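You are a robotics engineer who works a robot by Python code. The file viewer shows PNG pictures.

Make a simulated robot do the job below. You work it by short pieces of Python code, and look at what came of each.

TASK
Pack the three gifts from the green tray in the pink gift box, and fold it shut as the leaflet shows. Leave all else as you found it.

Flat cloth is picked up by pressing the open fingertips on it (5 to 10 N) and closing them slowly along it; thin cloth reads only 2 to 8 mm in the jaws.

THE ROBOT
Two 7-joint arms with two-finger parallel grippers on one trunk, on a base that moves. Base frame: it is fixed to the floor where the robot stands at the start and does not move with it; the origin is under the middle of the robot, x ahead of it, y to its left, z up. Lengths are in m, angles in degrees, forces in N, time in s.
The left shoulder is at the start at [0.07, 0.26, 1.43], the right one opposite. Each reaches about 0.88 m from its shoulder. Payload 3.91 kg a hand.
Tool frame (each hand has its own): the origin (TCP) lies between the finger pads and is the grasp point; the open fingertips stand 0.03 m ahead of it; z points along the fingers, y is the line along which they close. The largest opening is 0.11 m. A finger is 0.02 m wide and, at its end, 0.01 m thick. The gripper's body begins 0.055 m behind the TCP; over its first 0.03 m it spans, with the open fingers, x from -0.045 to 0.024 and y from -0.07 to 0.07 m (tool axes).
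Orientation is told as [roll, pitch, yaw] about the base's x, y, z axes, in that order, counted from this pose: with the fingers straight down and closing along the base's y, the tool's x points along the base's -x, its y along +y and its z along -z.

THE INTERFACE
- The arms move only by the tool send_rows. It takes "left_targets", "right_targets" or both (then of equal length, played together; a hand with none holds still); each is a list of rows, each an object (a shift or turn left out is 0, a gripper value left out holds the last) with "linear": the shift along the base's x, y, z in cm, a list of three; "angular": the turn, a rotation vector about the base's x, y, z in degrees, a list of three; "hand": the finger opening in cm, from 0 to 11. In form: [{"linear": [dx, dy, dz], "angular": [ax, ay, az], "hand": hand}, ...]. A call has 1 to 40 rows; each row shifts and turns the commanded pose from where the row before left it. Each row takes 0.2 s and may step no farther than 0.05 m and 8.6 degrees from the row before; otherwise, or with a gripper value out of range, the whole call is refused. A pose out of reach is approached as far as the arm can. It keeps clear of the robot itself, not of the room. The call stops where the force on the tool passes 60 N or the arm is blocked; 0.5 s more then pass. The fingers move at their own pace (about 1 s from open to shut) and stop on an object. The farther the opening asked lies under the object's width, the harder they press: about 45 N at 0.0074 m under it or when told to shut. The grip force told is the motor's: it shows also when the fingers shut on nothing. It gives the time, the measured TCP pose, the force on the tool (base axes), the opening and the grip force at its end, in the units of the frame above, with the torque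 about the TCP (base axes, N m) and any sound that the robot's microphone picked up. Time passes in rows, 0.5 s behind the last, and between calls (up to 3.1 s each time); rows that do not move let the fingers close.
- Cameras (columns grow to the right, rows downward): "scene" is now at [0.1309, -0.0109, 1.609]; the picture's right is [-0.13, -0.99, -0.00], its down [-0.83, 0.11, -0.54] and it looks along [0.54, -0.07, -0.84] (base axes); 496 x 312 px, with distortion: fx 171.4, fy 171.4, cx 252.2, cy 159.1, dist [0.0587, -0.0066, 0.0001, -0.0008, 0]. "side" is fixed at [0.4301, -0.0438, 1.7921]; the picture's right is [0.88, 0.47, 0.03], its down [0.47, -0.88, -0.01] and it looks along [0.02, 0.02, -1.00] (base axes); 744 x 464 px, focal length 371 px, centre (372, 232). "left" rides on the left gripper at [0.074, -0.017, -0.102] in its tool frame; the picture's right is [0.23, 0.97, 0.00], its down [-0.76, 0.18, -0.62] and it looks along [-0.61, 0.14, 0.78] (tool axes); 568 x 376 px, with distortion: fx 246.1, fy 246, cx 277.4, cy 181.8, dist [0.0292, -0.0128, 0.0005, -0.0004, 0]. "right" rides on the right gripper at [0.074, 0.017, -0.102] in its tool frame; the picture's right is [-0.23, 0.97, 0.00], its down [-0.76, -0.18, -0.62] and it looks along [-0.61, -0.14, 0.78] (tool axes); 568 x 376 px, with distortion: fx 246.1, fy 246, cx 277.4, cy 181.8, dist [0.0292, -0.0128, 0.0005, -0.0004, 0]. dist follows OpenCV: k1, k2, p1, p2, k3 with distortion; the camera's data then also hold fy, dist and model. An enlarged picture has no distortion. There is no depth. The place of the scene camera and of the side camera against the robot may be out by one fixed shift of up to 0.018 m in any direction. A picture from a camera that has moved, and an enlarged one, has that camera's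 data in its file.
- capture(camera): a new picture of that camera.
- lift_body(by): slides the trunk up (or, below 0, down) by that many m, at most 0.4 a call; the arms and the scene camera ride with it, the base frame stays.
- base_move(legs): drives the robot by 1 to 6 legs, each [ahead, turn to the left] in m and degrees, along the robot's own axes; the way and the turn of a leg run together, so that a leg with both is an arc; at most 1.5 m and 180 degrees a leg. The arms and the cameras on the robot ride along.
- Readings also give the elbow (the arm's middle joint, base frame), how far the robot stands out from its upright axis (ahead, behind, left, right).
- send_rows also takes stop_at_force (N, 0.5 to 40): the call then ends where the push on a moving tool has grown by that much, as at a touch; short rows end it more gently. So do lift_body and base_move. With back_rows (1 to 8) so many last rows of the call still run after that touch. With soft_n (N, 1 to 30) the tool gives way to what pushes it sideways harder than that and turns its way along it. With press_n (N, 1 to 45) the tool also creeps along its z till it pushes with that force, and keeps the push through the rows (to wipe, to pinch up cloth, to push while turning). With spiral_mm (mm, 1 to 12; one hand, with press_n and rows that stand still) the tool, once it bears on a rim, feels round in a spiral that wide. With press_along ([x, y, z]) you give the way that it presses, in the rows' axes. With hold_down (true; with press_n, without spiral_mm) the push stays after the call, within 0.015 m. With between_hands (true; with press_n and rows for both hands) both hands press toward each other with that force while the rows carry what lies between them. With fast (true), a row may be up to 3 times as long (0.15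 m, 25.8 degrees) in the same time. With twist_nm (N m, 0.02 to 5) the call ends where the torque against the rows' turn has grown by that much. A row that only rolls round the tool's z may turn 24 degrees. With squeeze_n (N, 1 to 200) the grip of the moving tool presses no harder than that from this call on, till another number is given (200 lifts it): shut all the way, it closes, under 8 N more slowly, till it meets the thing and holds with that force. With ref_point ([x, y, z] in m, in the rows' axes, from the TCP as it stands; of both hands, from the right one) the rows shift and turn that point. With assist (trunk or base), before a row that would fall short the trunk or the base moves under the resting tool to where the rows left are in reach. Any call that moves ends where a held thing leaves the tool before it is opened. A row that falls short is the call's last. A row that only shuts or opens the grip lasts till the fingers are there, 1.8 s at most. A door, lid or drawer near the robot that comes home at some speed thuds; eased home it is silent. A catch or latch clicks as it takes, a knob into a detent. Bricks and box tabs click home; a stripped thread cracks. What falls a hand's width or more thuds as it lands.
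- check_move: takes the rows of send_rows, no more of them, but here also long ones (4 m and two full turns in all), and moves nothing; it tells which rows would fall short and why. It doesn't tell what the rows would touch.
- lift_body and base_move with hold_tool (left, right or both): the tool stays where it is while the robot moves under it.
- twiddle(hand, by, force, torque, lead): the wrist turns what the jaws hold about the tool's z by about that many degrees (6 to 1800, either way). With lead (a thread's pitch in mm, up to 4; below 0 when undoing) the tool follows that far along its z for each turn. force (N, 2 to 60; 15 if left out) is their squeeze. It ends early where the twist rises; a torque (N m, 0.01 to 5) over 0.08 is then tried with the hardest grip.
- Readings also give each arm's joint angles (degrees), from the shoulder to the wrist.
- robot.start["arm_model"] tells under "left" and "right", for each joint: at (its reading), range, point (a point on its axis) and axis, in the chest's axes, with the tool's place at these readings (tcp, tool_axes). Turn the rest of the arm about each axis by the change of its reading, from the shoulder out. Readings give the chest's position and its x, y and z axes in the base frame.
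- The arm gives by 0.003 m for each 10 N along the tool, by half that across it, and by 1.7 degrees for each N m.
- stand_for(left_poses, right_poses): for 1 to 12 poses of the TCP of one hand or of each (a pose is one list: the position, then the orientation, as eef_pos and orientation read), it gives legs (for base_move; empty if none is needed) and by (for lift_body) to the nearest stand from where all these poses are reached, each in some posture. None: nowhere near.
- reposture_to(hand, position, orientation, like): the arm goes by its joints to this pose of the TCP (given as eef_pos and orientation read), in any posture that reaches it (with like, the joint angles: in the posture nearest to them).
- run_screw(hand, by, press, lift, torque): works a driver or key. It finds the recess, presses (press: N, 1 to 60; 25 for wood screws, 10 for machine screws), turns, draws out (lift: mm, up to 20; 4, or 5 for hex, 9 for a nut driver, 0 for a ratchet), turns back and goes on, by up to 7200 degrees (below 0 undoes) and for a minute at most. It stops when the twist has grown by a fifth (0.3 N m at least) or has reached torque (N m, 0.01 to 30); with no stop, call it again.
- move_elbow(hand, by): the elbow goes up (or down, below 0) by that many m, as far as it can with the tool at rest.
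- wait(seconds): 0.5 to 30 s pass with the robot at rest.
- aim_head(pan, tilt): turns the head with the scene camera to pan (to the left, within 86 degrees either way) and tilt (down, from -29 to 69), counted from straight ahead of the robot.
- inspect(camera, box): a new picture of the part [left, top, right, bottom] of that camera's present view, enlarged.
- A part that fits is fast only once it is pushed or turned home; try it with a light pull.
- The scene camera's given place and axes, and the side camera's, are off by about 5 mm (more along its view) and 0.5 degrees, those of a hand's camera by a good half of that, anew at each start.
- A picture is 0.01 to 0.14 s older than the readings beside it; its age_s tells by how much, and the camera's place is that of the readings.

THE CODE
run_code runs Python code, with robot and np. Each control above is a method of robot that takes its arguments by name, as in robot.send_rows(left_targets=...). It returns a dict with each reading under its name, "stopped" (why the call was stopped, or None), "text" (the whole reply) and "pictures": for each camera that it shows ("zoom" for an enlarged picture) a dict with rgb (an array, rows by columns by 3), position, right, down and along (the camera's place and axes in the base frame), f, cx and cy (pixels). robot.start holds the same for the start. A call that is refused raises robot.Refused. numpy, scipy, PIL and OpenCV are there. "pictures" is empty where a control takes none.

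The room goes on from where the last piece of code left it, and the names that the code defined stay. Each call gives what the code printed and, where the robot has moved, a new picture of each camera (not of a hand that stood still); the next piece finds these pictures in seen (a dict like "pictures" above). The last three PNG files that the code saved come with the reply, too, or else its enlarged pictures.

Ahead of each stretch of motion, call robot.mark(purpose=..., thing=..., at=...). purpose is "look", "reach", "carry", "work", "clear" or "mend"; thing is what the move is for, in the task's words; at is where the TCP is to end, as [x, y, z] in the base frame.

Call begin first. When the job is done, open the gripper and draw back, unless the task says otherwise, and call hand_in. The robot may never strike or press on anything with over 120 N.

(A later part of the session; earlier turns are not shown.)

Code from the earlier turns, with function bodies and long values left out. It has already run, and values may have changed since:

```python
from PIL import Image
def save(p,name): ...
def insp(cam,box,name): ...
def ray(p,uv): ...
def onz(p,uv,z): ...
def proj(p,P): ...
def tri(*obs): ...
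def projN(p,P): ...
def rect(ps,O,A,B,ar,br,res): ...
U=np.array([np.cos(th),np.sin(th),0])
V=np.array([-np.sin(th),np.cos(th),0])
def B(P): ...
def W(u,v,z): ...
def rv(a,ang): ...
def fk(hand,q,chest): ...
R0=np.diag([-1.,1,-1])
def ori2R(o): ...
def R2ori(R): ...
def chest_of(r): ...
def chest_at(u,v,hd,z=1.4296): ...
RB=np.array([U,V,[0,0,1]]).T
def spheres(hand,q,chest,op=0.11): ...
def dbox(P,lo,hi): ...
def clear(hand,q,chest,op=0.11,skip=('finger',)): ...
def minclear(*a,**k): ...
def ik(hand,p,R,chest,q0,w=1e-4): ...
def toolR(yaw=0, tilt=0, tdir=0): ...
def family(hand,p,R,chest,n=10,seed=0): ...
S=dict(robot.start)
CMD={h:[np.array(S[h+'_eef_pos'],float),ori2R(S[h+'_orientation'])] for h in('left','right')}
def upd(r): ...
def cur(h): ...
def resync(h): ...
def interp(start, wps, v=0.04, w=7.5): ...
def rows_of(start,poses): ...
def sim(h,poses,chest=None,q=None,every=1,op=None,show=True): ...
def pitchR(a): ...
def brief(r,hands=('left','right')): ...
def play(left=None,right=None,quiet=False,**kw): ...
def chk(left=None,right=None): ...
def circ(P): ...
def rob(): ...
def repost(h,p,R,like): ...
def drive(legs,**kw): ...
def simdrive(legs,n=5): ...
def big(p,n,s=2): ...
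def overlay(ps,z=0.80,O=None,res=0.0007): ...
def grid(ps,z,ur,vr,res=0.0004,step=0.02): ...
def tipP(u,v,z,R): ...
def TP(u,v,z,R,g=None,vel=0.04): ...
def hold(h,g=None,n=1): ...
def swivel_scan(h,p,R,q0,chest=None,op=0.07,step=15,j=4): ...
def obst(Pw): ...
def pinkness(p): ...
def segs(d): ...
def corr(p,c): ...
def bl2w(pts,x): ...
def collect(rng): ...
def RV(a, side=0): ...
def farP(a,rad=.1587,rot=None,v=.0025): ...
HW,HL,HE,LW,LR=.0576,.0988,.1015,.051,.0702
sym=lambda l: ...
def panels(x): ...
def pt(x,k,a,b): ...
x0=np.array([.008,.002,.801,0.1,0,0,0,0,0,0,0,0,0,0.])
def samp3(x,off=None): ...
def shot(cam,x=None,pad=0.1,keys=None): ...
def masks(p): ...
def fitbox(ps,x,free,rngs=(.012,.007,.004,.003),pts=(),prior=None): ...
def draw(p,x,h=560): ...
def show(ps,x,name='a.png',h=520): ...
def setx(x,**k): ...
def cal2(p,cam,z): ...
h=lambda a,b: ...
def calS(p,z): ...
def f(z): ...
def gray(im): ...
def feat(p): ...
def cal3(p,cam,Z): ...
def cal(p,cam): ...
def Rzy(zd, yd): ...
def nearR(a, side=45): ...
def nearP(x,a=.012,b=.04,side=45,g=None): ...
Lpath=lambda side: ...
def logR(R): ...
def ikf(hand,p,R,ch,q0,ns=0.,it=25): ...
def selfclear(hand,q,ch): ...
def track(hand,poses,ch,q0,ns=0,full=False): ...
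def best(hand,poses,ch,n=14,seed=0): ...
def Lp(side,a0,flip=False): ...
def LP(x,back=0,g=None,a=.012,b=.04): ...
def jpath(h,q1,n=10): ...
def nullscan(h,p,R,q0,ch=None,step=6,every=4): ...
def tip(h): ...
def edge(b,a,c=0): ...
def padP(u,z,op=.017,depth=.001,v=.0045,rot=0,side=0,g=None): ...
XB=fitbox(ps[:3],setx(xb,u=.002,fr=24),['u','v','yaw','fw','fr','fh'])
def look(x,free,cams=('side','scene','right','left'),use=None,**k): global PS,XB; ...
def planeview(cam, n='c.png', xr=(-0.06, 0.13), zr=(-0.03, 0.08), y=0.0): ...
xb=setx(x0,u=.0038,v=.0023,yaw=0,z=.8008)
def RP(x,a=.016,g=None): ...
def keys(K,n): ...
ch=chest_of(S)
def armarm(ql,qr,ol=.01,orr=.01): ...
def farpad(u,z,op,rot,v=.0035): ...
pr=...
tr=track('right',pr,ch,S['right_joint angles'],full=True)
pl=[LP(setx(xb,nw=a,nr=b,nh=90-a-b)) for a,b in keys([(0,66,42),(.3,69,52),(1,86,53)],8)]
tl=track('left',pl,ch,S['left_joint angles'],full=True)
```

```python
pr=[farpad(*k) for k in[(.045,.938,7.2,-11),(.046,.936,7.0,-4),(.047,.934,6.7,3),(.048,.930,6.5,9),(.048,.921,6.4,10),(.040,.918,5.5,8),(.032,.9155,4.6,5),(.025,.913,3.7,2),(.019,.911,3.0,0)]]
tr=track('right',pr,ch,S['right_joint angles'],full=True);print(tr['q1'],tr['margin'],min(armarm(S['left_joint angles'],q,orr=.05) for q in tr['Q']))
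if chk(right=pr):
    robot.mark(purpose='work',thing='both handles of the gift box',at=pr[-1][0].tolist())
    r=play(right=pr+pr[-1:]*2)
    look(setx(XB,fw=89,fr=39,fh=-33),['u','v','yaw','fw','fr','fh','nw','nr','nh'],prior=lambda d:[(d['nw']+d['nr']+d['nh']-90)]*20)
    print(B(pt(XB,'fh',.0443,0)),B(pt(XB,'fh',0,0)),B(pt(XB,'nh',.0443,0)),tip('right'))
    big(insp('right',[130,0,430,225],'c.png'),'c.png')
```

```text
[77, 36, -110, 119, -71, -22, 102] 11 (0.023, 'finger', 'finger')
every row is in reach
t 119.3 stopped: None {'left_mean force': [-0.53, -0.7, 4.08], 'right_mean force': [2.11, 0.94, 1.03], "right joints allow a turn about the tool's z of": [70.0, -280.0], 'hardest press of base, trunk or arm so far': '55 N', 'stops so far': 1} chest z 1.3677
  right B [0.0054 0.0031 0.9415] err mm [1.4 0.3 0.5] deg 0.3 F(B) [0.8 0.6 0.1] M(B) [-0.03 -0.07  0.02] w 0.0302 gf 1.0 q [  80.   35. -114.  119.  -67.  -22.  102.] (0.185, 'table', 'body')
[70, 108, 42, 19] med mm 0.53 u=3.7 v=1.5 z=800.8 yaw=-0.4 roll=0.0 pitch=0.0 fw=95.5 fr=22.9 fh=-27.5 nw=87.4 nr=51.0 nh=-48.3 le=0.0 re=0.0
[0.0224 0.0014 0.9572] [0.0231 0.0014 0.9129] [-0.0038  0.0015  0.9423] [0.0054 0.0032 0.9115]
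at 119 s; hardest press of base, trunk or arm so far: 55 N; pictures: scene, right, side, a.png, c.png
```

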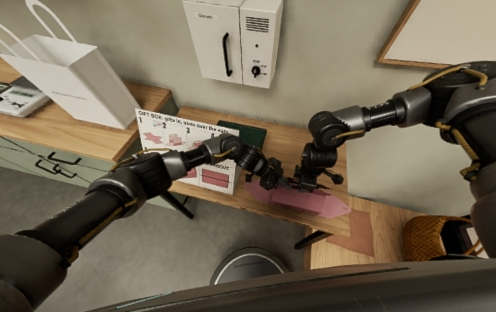

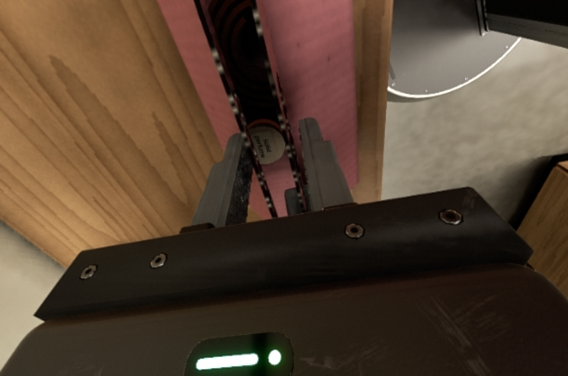

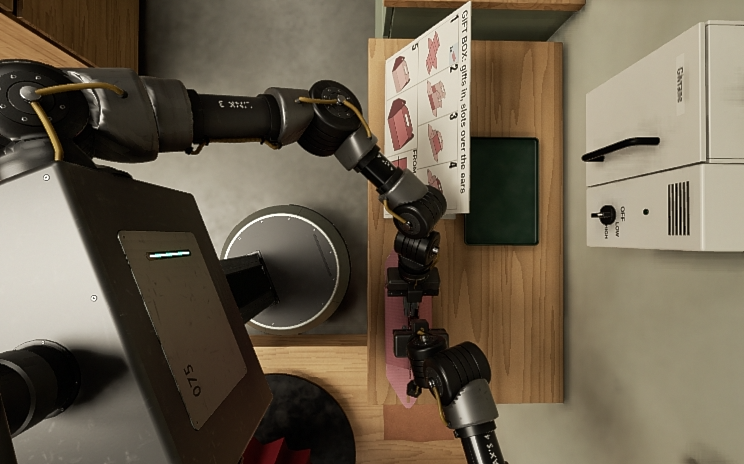

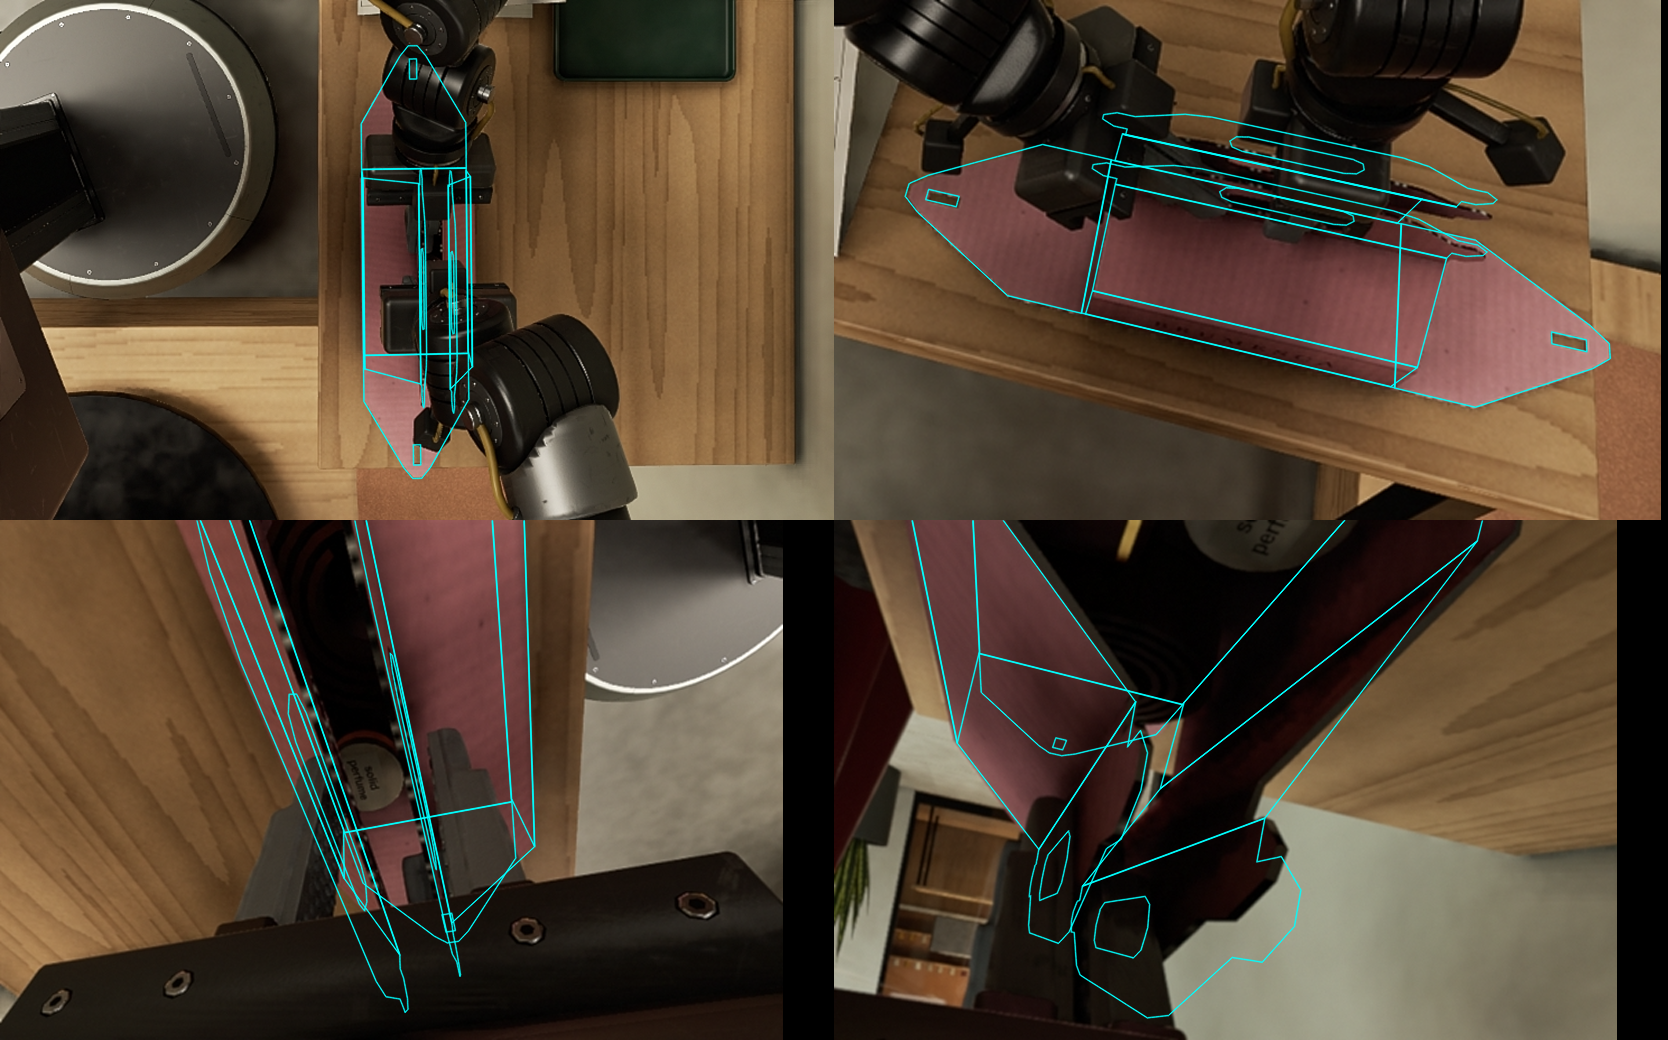

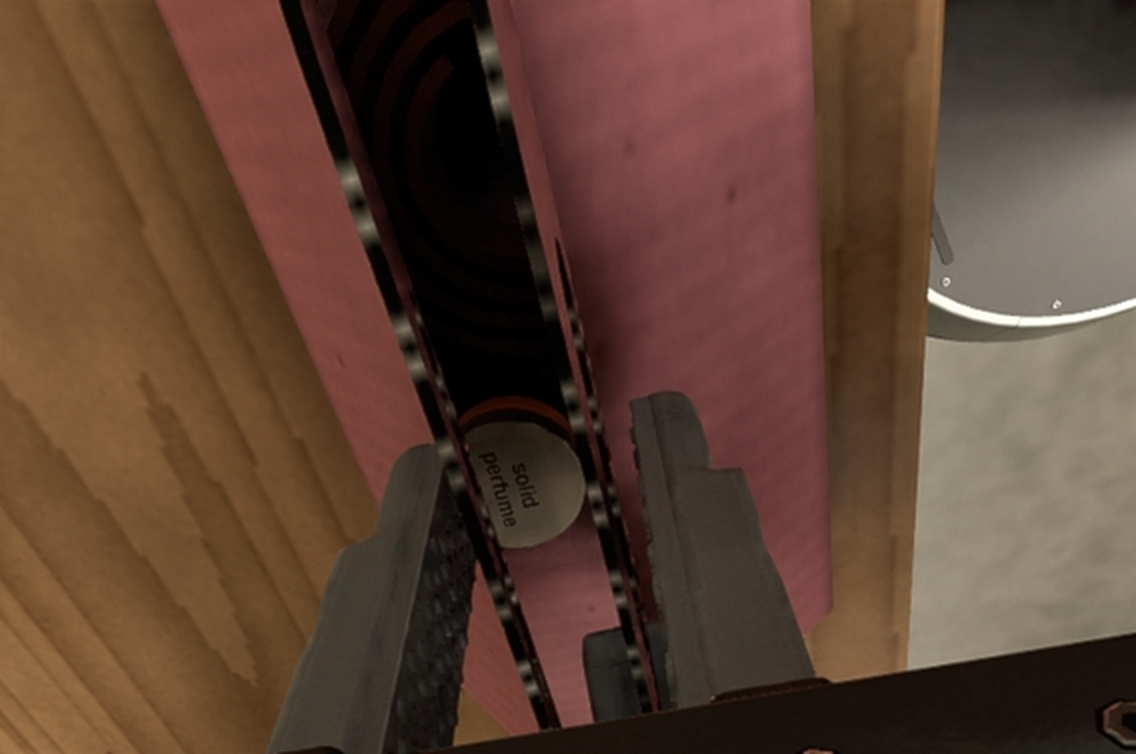

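```python
xn=setx(x0,u=.0036,v=.0016,z=.8008,yaw=-.2,fw=90,fr=54,fh=-54,nw=90,nr=54,nh=-54)
def dirR(az,el,roll):
    # fingers point to azimuth az (from +U), el below level; roll 0: closing level, camera underneath
    return RB@rv([0,0,1],np.radians(az))@rv([0,-1,0],np.radians(90-el))@R0@rv([0,0,1],np.radians(roll))
def flapL(th,az,el,roll,rad=.078,du=-.018,off=.014,dz=0):
    t=np.radians(th);R=dirR(az,el,roll)
    return TP(xn[0]+du,xn[1]+HE+rad*np.cos(t)+off*np.sin(t),.801+dz+rad*np.sin(t)-off*np.cos(t),R)[:3]
qRh,_=ikf('right',*TP(.004,.003,.894,RV(0))[:2],ch,S['right_joint angles'])
up=(CMD['left'][0]+.02*V+[0,0,.055],CMD['left'][1],None)
res=[]
for az0,az1 in[(0,-30),(-15,-40),(-25,-50),(-35,-55)]:
  for el0,el1 in[(40,30),(50,35),(30,20)]:
    for roll in(0,-45,-90,-135,180,135,90):
        path=[flapL(th,az0+(az1-az0)*(th-22)/68,el0+(el1-el0)*(th-22)/68,roll) for th in np.linspace(22,90,8)]
        pre=(path[0][0]-.07*U+[0,0,.03],path[0][1],None)
        full=interp(CMD['left'],[up,(up[0]-.06*U,up[1]),pre]+path+[(path[-1][0]+[0,0,.03]+.02*V,path[-1][1]),up])
        t=track('left',full,ch,S['left_joint angles'],ns=4,full=True)
        if t['err']<.002:res.append((az0,el0,roll,len(full),t['margin'],t['step'],t['clear'],t['self'],min(armarm(q,qRh)[0] for q in t['Q'][::4]),t['q1']))
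for r_ in res:print(r_)
```

```text
(0, 40, 0, 35, 19, 17, (0.05, 'leaflet', 'cam'), 0.104, 0.029, [61, 4, -87, 82, -47, 4, 47])
(0, 40, -45, 44, 24, 8, (0.033, 'table', 'body'), 0.069, 0.029, [64, 4, -93, 83, -42, 6, 50])
(0, 40, -90, 54, 22, 8, (0.03, 'table', 'body'), 0.065, 0.022, [67, 4, -97, 83, -38, 8, 53])
(0, 40, 180, 51, 1, 38, (0.041, 'leaflet', 'cam'), 0.12, 0.028, [62, 4, -88, 82, -46, 4, 47])
(0, 40, 135, 42, 1, 35, (0.024, 'table', 'body'), 0.141, 0.025, [61, 4, -86, 82, -48, 4, 46])
(0, 40, 90, 34, 2, 21, (0.03, 'table', 'body'), 0.157, 0.029, [61, 4, -86, 82, -48, 4, 46])
(0, 50, 0, 36, 24, 20, (0.045, 'leaflet', 'body'), 0.155, 0.029, [63, 4, -90, 82, -44, 6, 49])
(0, 50, -45, 44, 15, 15, (0.05, 'leaflet', 'cam'), 0.11, 0.029, [64, 4, -93, 83, -42, 6, 50])
(0, 50, -90, 54, 21, 10, (0.044, 'leaflet', 'body'), 0.083, 0.021, [66, 4, -96, 83, -38, 8, 52])
(0, 50, 180, 50, 6, 21, (0.039, 'leaflet', 'cam'), 0.127, 0.024, [63, 4, -89, 82, -45, 5, 48])
(0, 50, 135, 40, 6, 16, (0.046, 'leaflet', 'cam'), 0.14, 0.029, [61, 4, -87, 82, -47, 4, 47])
(0, 50, 90, 33, 11, 19, (0.037, 'table', 'body'), 0.152, 0.019, [62, 4, -88, 82, -46, 5, 47])
(0, 30, 0, 36, 24, 12, (0.042, 'table', 'cam'), 0.064, 0.029, [61, 4, -87, 82, -47, 4, 47])
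(0, 30, -45, 44, 24, 8, (0.016, 'table', 'body'), 0.054, 0.029, [65, 4, -93, 83, -41, 7, 50])
(0, 30, -90, 53, 23, 8, (0.004, 'table', 'body'), 0.044, 0.019, [67, 4, -98, 83, -37, 8, 53])
(0, 30, 90, 36, 1, 36, (0.004, 'table', 'body'), 0.073, 0.029, [58, 3, -81, 81, -52, 2, 43])
(-15, 40, 0, 31, 24, 14, (0.035, 'leaflet', 'body'), 0.159, 0.029, [62, 4, -89, 82, -46, 5, 48])
(-15, 40, -45, 41, 24, 8, (0.033, 'table', 'body'), 0.126, 0.019, [65, 4, -94, 83, -41, 7, 51])
(-15, 40, -90, 51, 24, 8, (0.028, 'table', 'body'), 0.13, 0.025, [67, 4, -97, 83, -38, 8, 52])
(-15, 40, 180, 53, 1, 35, (0.036, 'leaflet', 'body'), 0.148, 0.019, [62, 4, -88, 82, -46, 5, 47])
(-15, 40, 135, 42, 5, 28, (0.022, 'table', 'body'), 0.16, 0.025, [60, 4, -85, 82, -49, 4, 46])
(-15, 40, 90, 33, 19, 29, (0.02, 'table', 'body'), 0.156, 0.019, [60, 4, -84, 81, -50, 3, 45])
(-15, 50, 0, 32, 24, 16, (0.027, 'leaflet', 'body'), 0.175, 0.029, [63, 4, -90, 82, -45, 5, 48])
(-15, 50, -45, 41, 24, 13, (0.039, 'leaflet', 'body'), 0.161, 0.019, [65, 4, -93, 83, -41, 7, 50])
(-15, 50, -90, 52, 24, 12, (0.037, 'table', 'body'), 0.148, 0.027, [66, 4, -96, 83, -39, 7, 52])
(-15, 50, 180, 53, 15, 19, (0.034, 'leaflet', 'cam'), 0.151, 0.019, [62, 4, -89, 82, -45, 5, 48])
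(-15, 50, 135, 42, 18, 20, (0.038, 'leaflet', 'cam'), 0.16, 0.025, [61, 4, -86, 82, -48, 4, 46])
(-15, 50, 90, 33, 24, 23, (0.037, 'table', 'body'), 0.166, 0.019, [60, 4, -85, 81, -49, 4, 46])
(-15, 30, 0, 33, 24, 11, (0.034, 'leaflet', 'body'), 0.11, 0.019, [62, 4, -89, 82, -45, 5, 48])
(-15, 30, -45, 41, 24, 8, (0.015, 'table', 'body'), 0.109, 0.019, [65, 4, -94, 83, -40, 7, 51])
(-15, 30, -90, 51, 24, 8, (0.009, 'table', 'body'), 0.117, 0.026, [67, 4, -98, 83, -37, 8, 53])
(-15, 30, 180, 54, 1, 45, (0.028, 'table', 'body'), 0.13, 0.024, [61, 4, -86, 82, -48, 4, 46])
(-15, 30, 135, 44, 12, 26, (0.013, 'table', 'body'), 0.145, 0.029, [60, 4, -84, 81, -50, 3, 45])
(-15, 30, 90, 35, 24, 22, (0.011, 'table', 'body'), 0.142, 0.029, [59, 4, -83, 81, -51, 2, 44])
(-25, 40, 0, 29, 24, 12, (0.019, 'leaflet', 'body'), 0.174, 0.019, [63, 4, -89, 82, -45, 5, 48])
(-25, 40, -45, 39, 24, 8, (0.026, 'leaflet', 'body'), 0.185, 0.029, [65, 4, -94, 83, -40, 7, 51])
(-25, 40, -90, 49, 24, 8, (0.018, 'table', 'body'), 0.166, 0.019, [67, 4, -97, 83, -37, 8, 53])
(-25, 40, -135, 60, 18, 8, (0.026, 'leaflet', 'body'), 0.149, 0.026, [67, 4, -98, 83, -37, 8, 53])
(-25, 40, 180, 54, 18, 19, (0.021, 'leaflet', 'body'), 0.161, 0.023, [62, 4, -88, 82, -47, 4, 47])
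(-25, 40, 135, 44, 24, 20, (0.029, 'leaflet', 'cam'), 0.169, 0.029, [61, 4, -86, 82, -48, 4, 46])
(-25, 40, 90, 33, 24, 21, (0.019, 'table', 'body'), 0.177, 0.019, [60, 4, -84, 81, -49, 3, 45])
(-25, 50, 0, 29, 24, 12, (0.016, 'leaflet', 'body'), 0.181, 0.019, [63, 4, -90, 82, -44, 5, 49])
(-25, 50, -45, 39, 24, 8, (0.028, 'leaflet', 'body'), 0.184, 0.029, [65, 4, -94, 83, -40, 7, 51])
(-25, 50, -90, 49, 24, 8, (0.032, 'leaflet', 'body'), 0.187, 0.019, [66, 4, -96, 83, -38, 8, 52])
(-25, 50, 180, 54, 24, 18, (0.019, 'leaflet', 'body'), 0.163, 0.023, [62, 4, -88, 82, -46, 5, 47])
(-25, 50, 135, 43, 24, 20, (0.028, 'leaflet', 'cam'), 0.17, 0.029, [61, 4, -87, 82, -47, 4, 47])
(-25, 50, 90, 33, 24, 20, (0.032, 'leaflet', 'cam'), 0.174, 0.019, [60, 4, -85, 82, -49, 4, 46])
(-25, 30, 0, 29, 24, 10, (0.021, 'leaflet', 'body'), 0.153, 0.019, [63, 4, -90, 82, -45, 5, 48])
(-25, 30, -45, 39, 24, 8, (0.021, 'leaflet', 'body'), 0.167, 0.029, [66, 4, -95, 83, -40, 7, 51])
(-25, 30, -90, 49, 24, 8, (-0.002, 'table', 'body'), 0.15, 0.019, [67, 4, -98, 83, -37, 8, 53])
(-25, 30, -135, 59, 22, 8, (0.016, 'table', 'body'), 0.153, 0.024, [68, 4, -99, 83, -36, 8, 54])
(-25, 30, 180, 56, 18, 19, (0.021, 'leaflet', 'body'), 0.159, 0.027, [61, 4, -86, 82, -48, 4, 46])
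(-25, 30, 135, 45, 24, 19, (0.003, 'table', 'body'), 0.159, 0.019, [60, 4, -84, 81, -50, 3, 45])
(-25, 30, 90, 35, 24, 18, (0.009, 'table', 'body'), 0.178, 0.029, [60, 4, -84, 81, -50, 3, 45])
(-35, 40, 0, 27, 24, 9, (0.01, 'leaflet', 'body'), 0.193, 0.029, [63, 4, -89, 82, -45, 5, 48])
(-35, 40, -45, 37, 24, 8, (0.012, 'leaflet', 'body'), 0.193, 0.019, [66, 4, -95, 83, -40, 7, 51])
(-35, 40, -90, 48, 24, 8, (0.025, 'leaflet', 'body'), 0.193, 0.029, [67, 4, -98, 83, -37, 8, 53])
(-35, 40, -135, 59, 17, 8, (0.014, 'leaflet', 'body'), 0.16, 0.024, [68, 4, -98, 83, -36, 8, 53])
(-35, 40, 180, 56, 24, 16, (0.01, 'leaflet', 'body'), 0.172, 0.027, [62, 4, -88, 82, -46, 5, 47])
(-35, 40, 135, 44, 24, 16, (0.022, 'leaflet', 'body'), 0.179, 0.029, [61, 4, -86, 82, -48, 4, 46])
(-35, 40, 90, 33, 24, 17, (0.017, 'leaflet', 'cam'), 0.186, 0.019, [60, 4, -85, 81, -49, 3, 45])
(-35, 50, 0, 27, 24, 8, (0.008, 'leaflet', 'body'), 0.189, 0.029, [63, 4, -90, 82, -44, 5, 49])
(-35, 50, -45, 37, 24, 8, (0.013, 'leaflet', 'body'), 0.19, 0.019, [66, 4, -95, 83, -39, 7, 51])
(-35, 50, -90, 48, 24, 8, (0.029, 'leaflet', 'body'), 0.192, 0.029, [67, 4, -97, 83, -38, 8, 53])
(-35, 50, -135, 59, 15, 9, (0.013, 'leaflet', 'body'), 0.124, 0.024, [67, 4, -98, 83, -37, 8, 53])
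(-35, 50, 180, 55, 24, 16, (0.006, 'leaflet', 'body'), 0.175, 0.026, [62, 4, -89, 82, -46, 5, 48])
(-35, 50, 135, 44, 24, 17, (0.022, 'leaflet', 'cam'), 0.18, 0.029, [61, 4, -87, 82, -47, 4, 47])
(-35, 50, 90, 33, 24, 17, (0.02, 'leaflet', 'cam'), 0.183, 0.019, [60, 4, -85, 82, -49, 4, 46])
(-35, 30, 0, 28, 24, 9, (0.01, 'leaflet', 'body'), 0.193, 0.029, [63, 4, -90, 82, -44, 5, 48])
(-35, 30, -45, 36, 24, 8, (0.009, 'leaflet', 'body'), 0.193, 0.029, [66, 4, -95, 83, -39, 7, 51])
(-35, 30, -90, 47, 24, 8, (0.007, 'table', 'body'), 0.193, 0.028, [68, 4, -98, 83, -36, 8, 53])
(-35, 30, -135, 58, 22, 8, (0.005, 'table', 'body'), 0.182, 0.022, [68, 4, -99, 84, -36, 9, 54])
(-35, 30, 180, 56, 24, 17, (0.008, 'leaflet', 'body'), 0.17, 0.027, [61, 4, -86, 82, -48, 4, 46])
(-35, 30, 135, 46, 24, 16, (0.003, 'table', 'body'), 0.18, 0.025, [60, 4, -85, 81, -49, 3, 45])
(-35, 30, 90, 35, 24, 15, (0.004, 'leaflet', 'cam'), 0.187, 0.029, [60, 4, -84, 81, -50, 3, 45])
at 119 s; hardest press of base, trunk or arm so far: 55 N; pictures: none, as the robot has not moved
```

```python
robot.mark(purpose='clear',thing='near handle of the gift box',at=up[0].tolist())
r=play(left=hold('left',0.8),squeeze_n=200)
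pl=interp(CMD['left'],[(CMD['left'][0]+.024*V+[0,0,.062],CMD['left'][1],None,.017)])
if chk(left=pl):
    r=play(left=pl)
    look(setx(XB,fw=88,fr=42,fh=-35,nw=88,nr=42,nh=-35),['u','v','yaw','fw','fr','fh','nw','nr','nh'],use=('side','scene','right'),rngs=(.005,.004,.003))
    big(insp('right',[130,0,430,225],'c.png'),'c.png')
```

```text
t 121.5 stopped: None {'left_mean force': [-1.33, -1.08, 1.49], 'right_mean force': [1.82, 1.07, 0.34], "left joints allow a turn about the tool's z of": [250.0, -160.0], 'hardest press of base, trunk or arm so far': '55 N', 'stops so far': 1} chest z 1.3677
  left B [-0.0045  0.0644  0.9337] err mm [ 0.3 -0.9  5.1] deg 0.5 F(B) [-1.7  0.9  1.9] M(B) [-0.02  0.02 -0.02] w 0.0084 gf 0.9 q [ 53.  -1. -82.  71. -51.   2.  35.] (0.043, 'leaflet', 'j5')
every row is in reach
t 122.7 stopped: None {"left joints allow a turn about the tool's z of": [250.0, -140.0], 'hardest press of base, trunk or arm so far': '55 N', 'stops so far': 1} chest z 1.3677
  left B [-0.0064  0.0889  0.9916] err mm [-1.5 -1.3  1. ] deg 0.3 F(B) [-0.1  0.2  0.3] M(B) [0.   0.04 0.01] w 0.0085 gf 0.0 q [ 57.   4. -78.  82. -56.  -0.  43.] (0.055, 'leaflet', 'cam')
[47, 114, 25] med mm 0.53 u=16.9 v=7.0 z=800.8 yaw=-1.5 roll=0.0 pitch=0.0 fw=103.5 fr=26.9 fh=-31.7 nw=63.7 nr=79.4 nh=-49.3 le=0.0 re=0.0
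at 123 s; hardest press of base, trunk or arm so far: 55 N; pictures: scene, left, side, a.png, c.png
```

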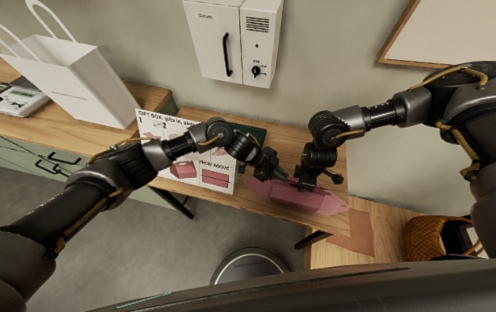

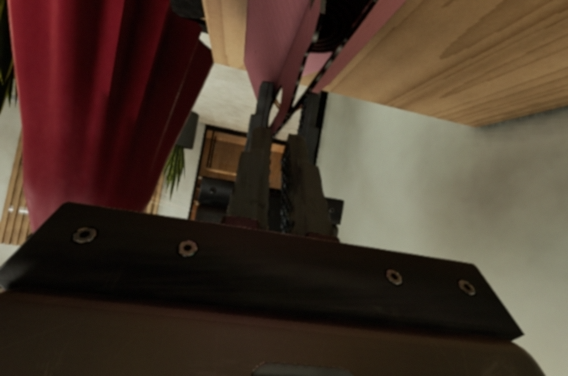

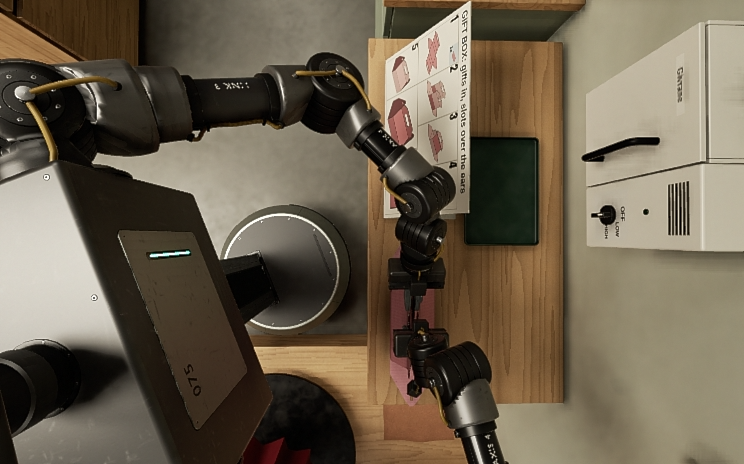

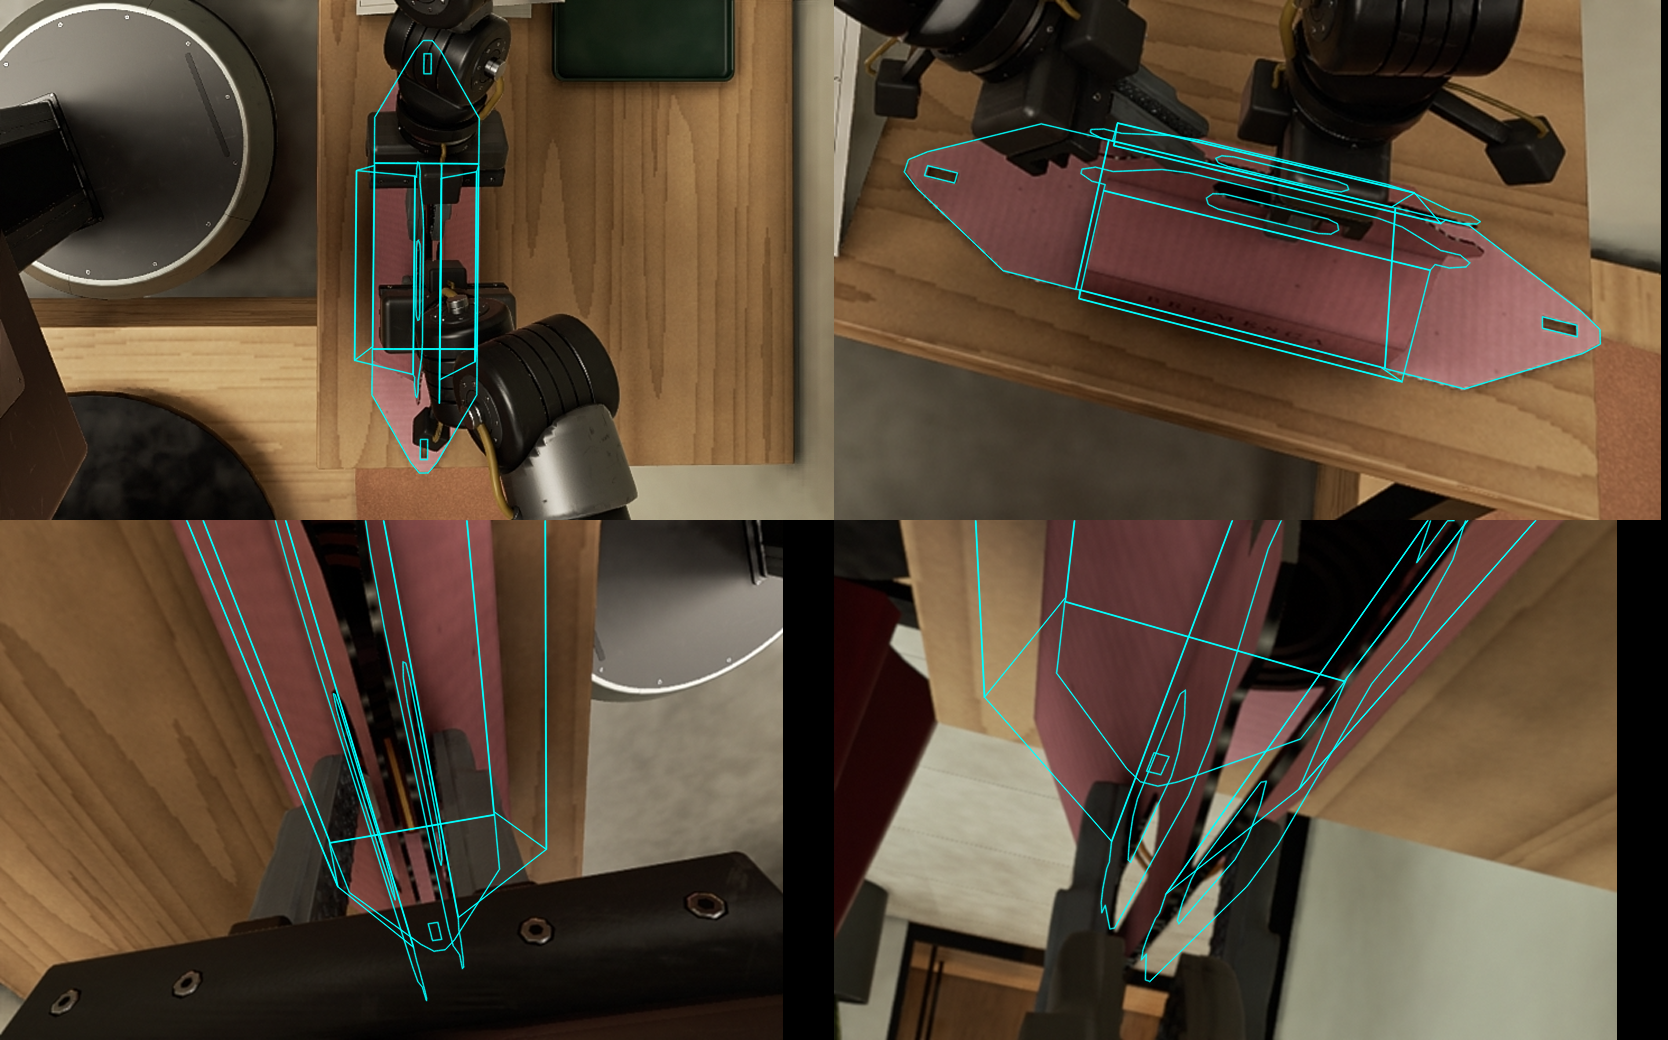

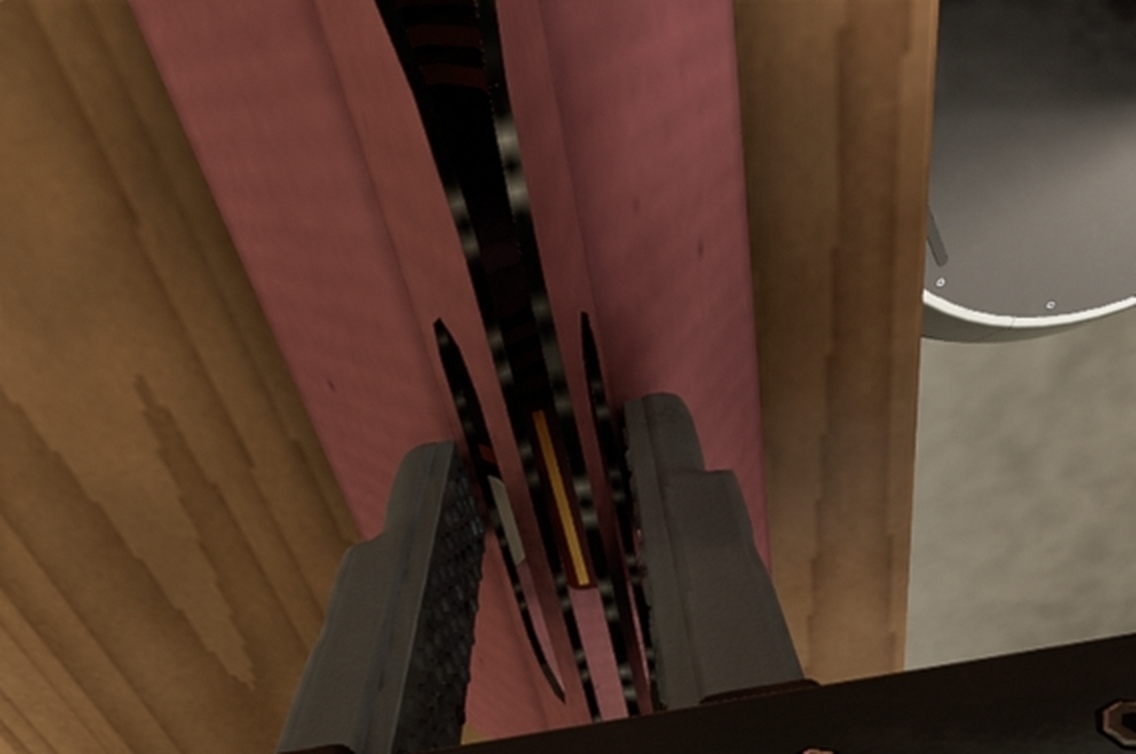

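```python
xn=setx(xn,u=.0169,v=.007,yaw=-1.5)
def RH(z,g=None,u=None,v=None,yaw=None):
    R=rv([0,0,1],np.radians(xn[3] if yaw is None else yaw))@RV(0);return TP(xn[0] if u is None else u,xn[1] if v is None else v,z,R,g)[:3]
Rl0=dirR(-10,35,0)
pl=interp(CMD['left'],[(CMD['left'][0]-.05*U,CMD['left'][1]),TP(-.085,.185,.84,Rl0,0)])
pr=[RH(.911,3.0,u=.009,v=.004,yaw=-.5),RH(.910,2.6,u=.013,v=.005,yaw=-1),RH(.909,2.1,u=.016),RH(.9075,1.6),RH(.906,1.2),RH(.9045,.7)]
tl=track('left',pl,ch,S['left_joint angles'],full=True);print(tl['q1'],tl['margin'],tl['clear'],len(pl))
if chk(left=pl,right=pr):
    robot.mark(purpose='work',thing='both handles of the gift box',at=pr[-1][0].tolist())
    r=play(left=pl,right=pr)
    look(setx(xn,fw=97,fr=38,fh=-43,nw=97,nr=38,nh=-43),['u','v','yaw'],use=('side','scene'),rngs=(.005,.004,.003))
    big(insp('right',[130,0,430,225],'c.png'),'c.png')
```

```text
[3, 14, -77, 103, 43, -39, 6] 28 (0.065, 'leaflet', 'finger') 13
every row is in reach
t 125.1 stopped: stopped in row 7 (right hand): the held thing left the tool; the commanded pose is now the measured one {"left joints allow a turn about the tool's z of": [250.0, -150.0], "right joints allow a turn about the tool's z of": [70.0, -280.0], 'hardest press of base, trunk or arm so far': '55 N', 'stops so far': 1, 'stopped in row 7 (right hand)': 'the held thing left the tool; the commanded pose is now the measured one'} chest z 1.3678
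  left B [-0.0796  0.1316  0.9331] err mm [0. 0. 0.] deg 0.0 F(B) [ 0.3  1.  -0.1] M(B) [-0.02 -0.01 -0.02] w 0.0001 gf 34.6 q [ 32.  20. -76. 109. -28. -36.  45.] (0.09, 'leaflet', 'body')
  right B [0.0178 0.0061 0.9351] err mm [0. 0. 0.] deg 0.0 F(B) [-1.4 -0.6  0.7] M(B) [-0.01 -0.02  0.  ] w 0.0063 gf 4.2 q [  80.   35. -113.  116.  -67.  -20.  101.] (0.181, 'table', 'body')
[112, 95] med mm 0.38 u=21.3 v=9.0 z=800.8 yaw=-1.5 roll=0.0 pitch=0.0 fw=97.0 fr=38.0 fh=-43.0 nw=97.0 nr=38.0 nh=-43.0 le=0.0 re=0.0
at 125 s; hardest press of base, trunk or arm so far: 55 N; pictures: scene, right, left, side, a.png, c.png
```

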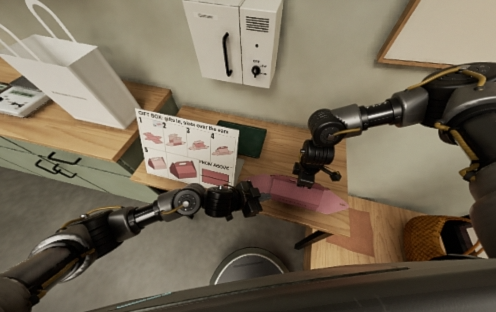

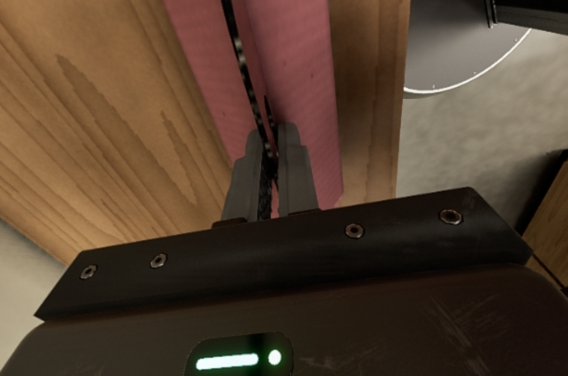

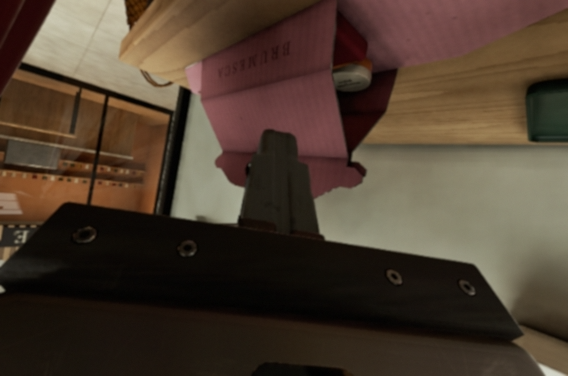

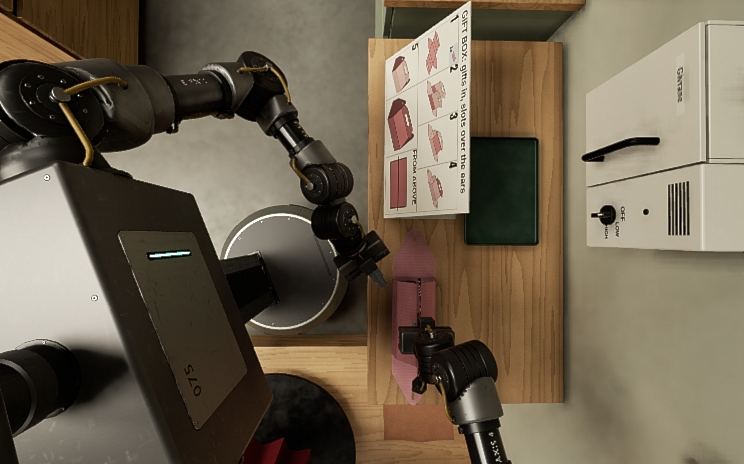

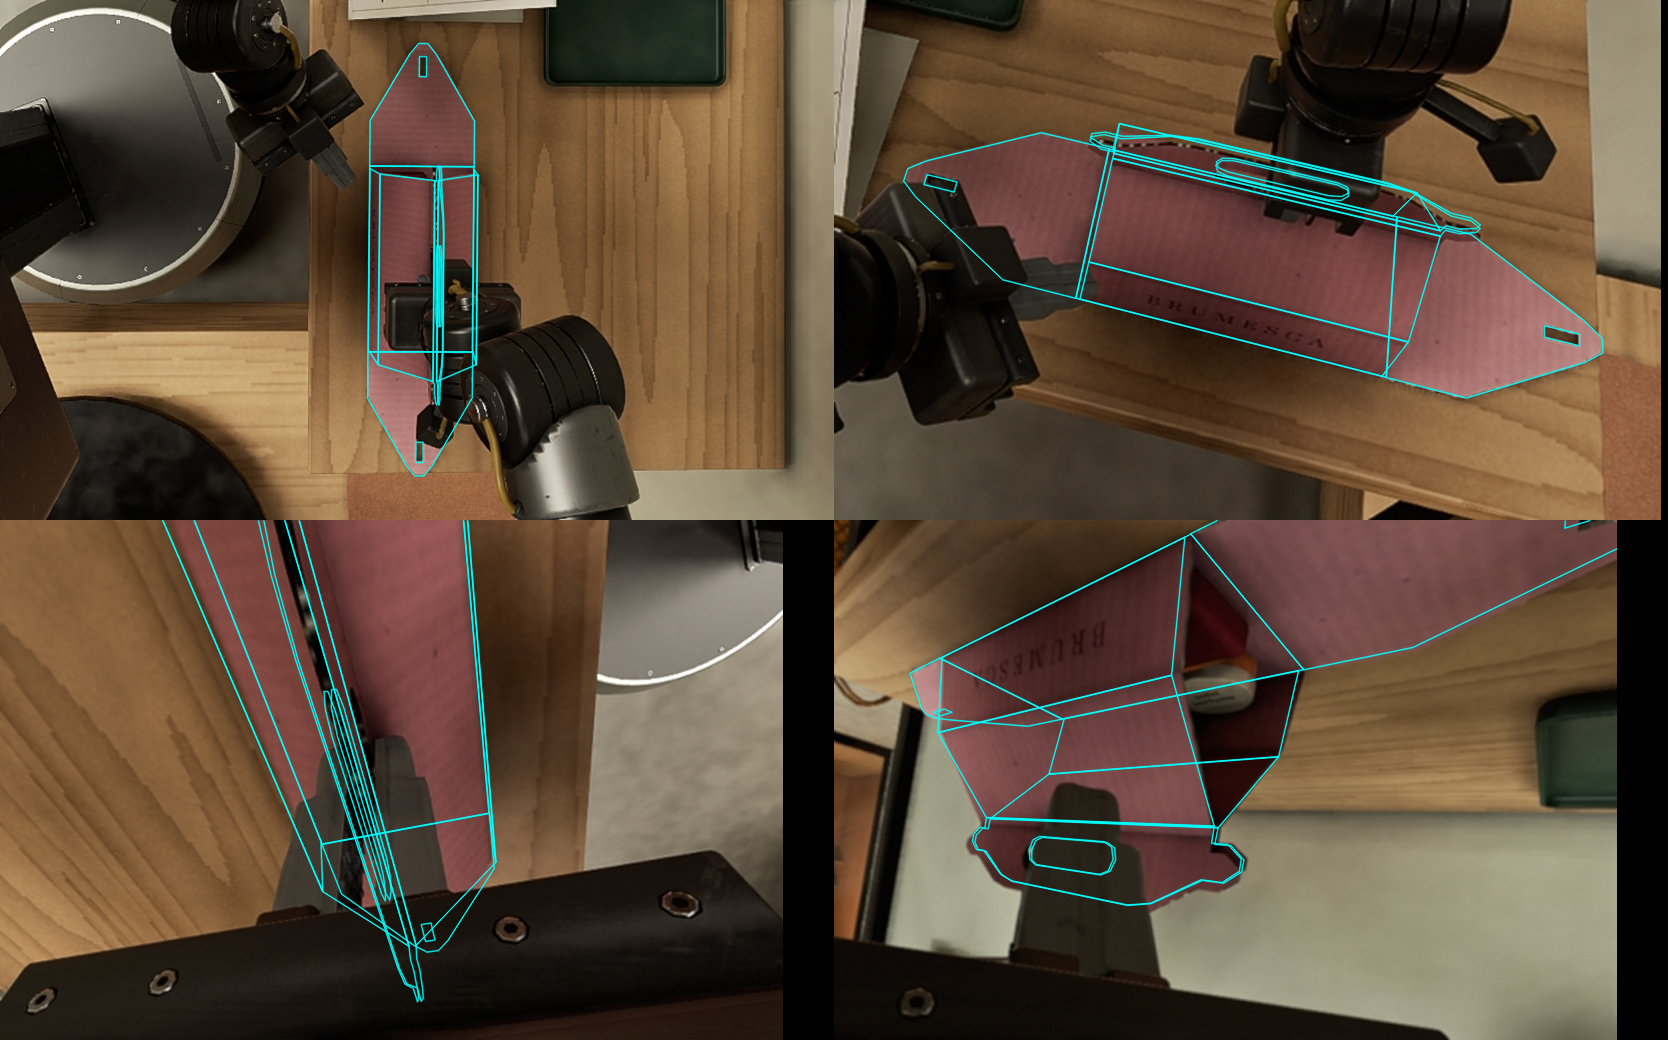

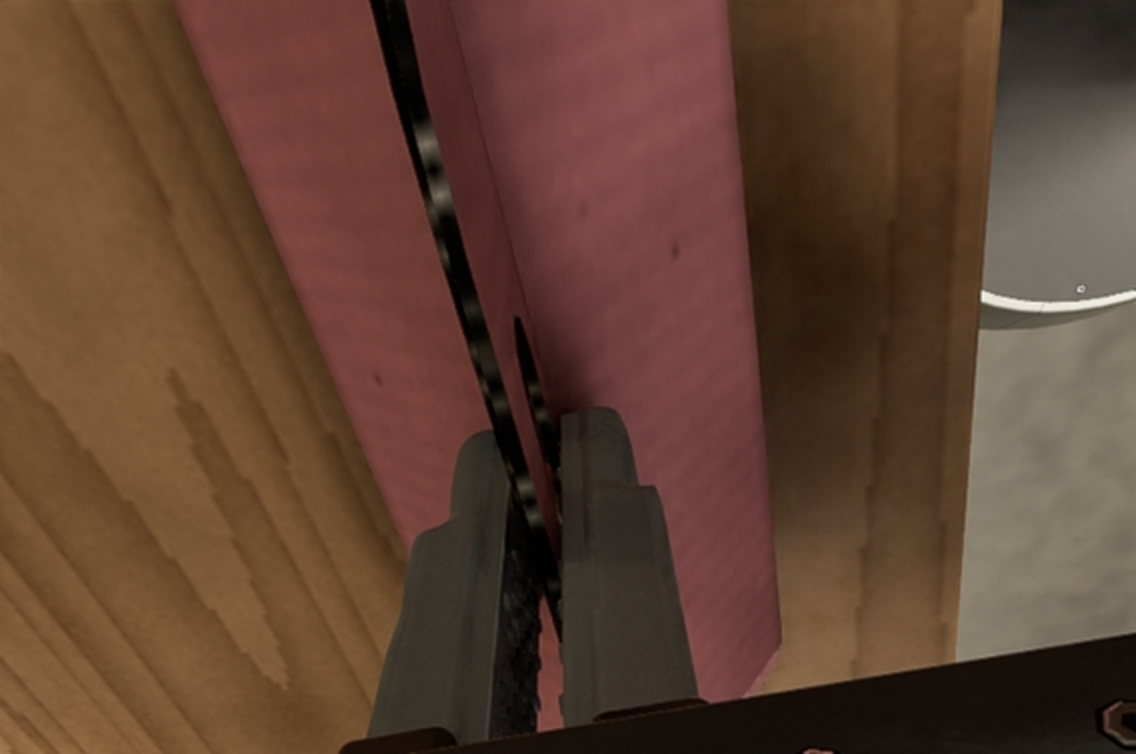

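```python
def bright(p,n,s=2,g=.55,rot=0):
    a=(255*(np.asarray(p['rgb'])/255.)**g).astype(np.uint8);im=Image.fromarray(a);im.resize((im.width*s,im.height*s),Image.LANCZOS).rotate(rot).save(n)
e1=cal(robot.inspect(camera='left',box=[300,135,400,205])['pictures']['zoom'],'left');bright(e1,'a.png')
e2=cal(robot.inspect(camera='left',box=[200,0,510,205])['pictures']['zoom'],'left');bright(e2,'b.png')
e3=cal(robot.inspect(camera='side',box=[370,262,470,325])['pictures']['zoom'],'side');bright(e3,'c.png',g=.7)
```

```text
at 125 s; hardest press of base, trunk or arm so far: 55 N; pictures: a.png, b.png, c.png
```

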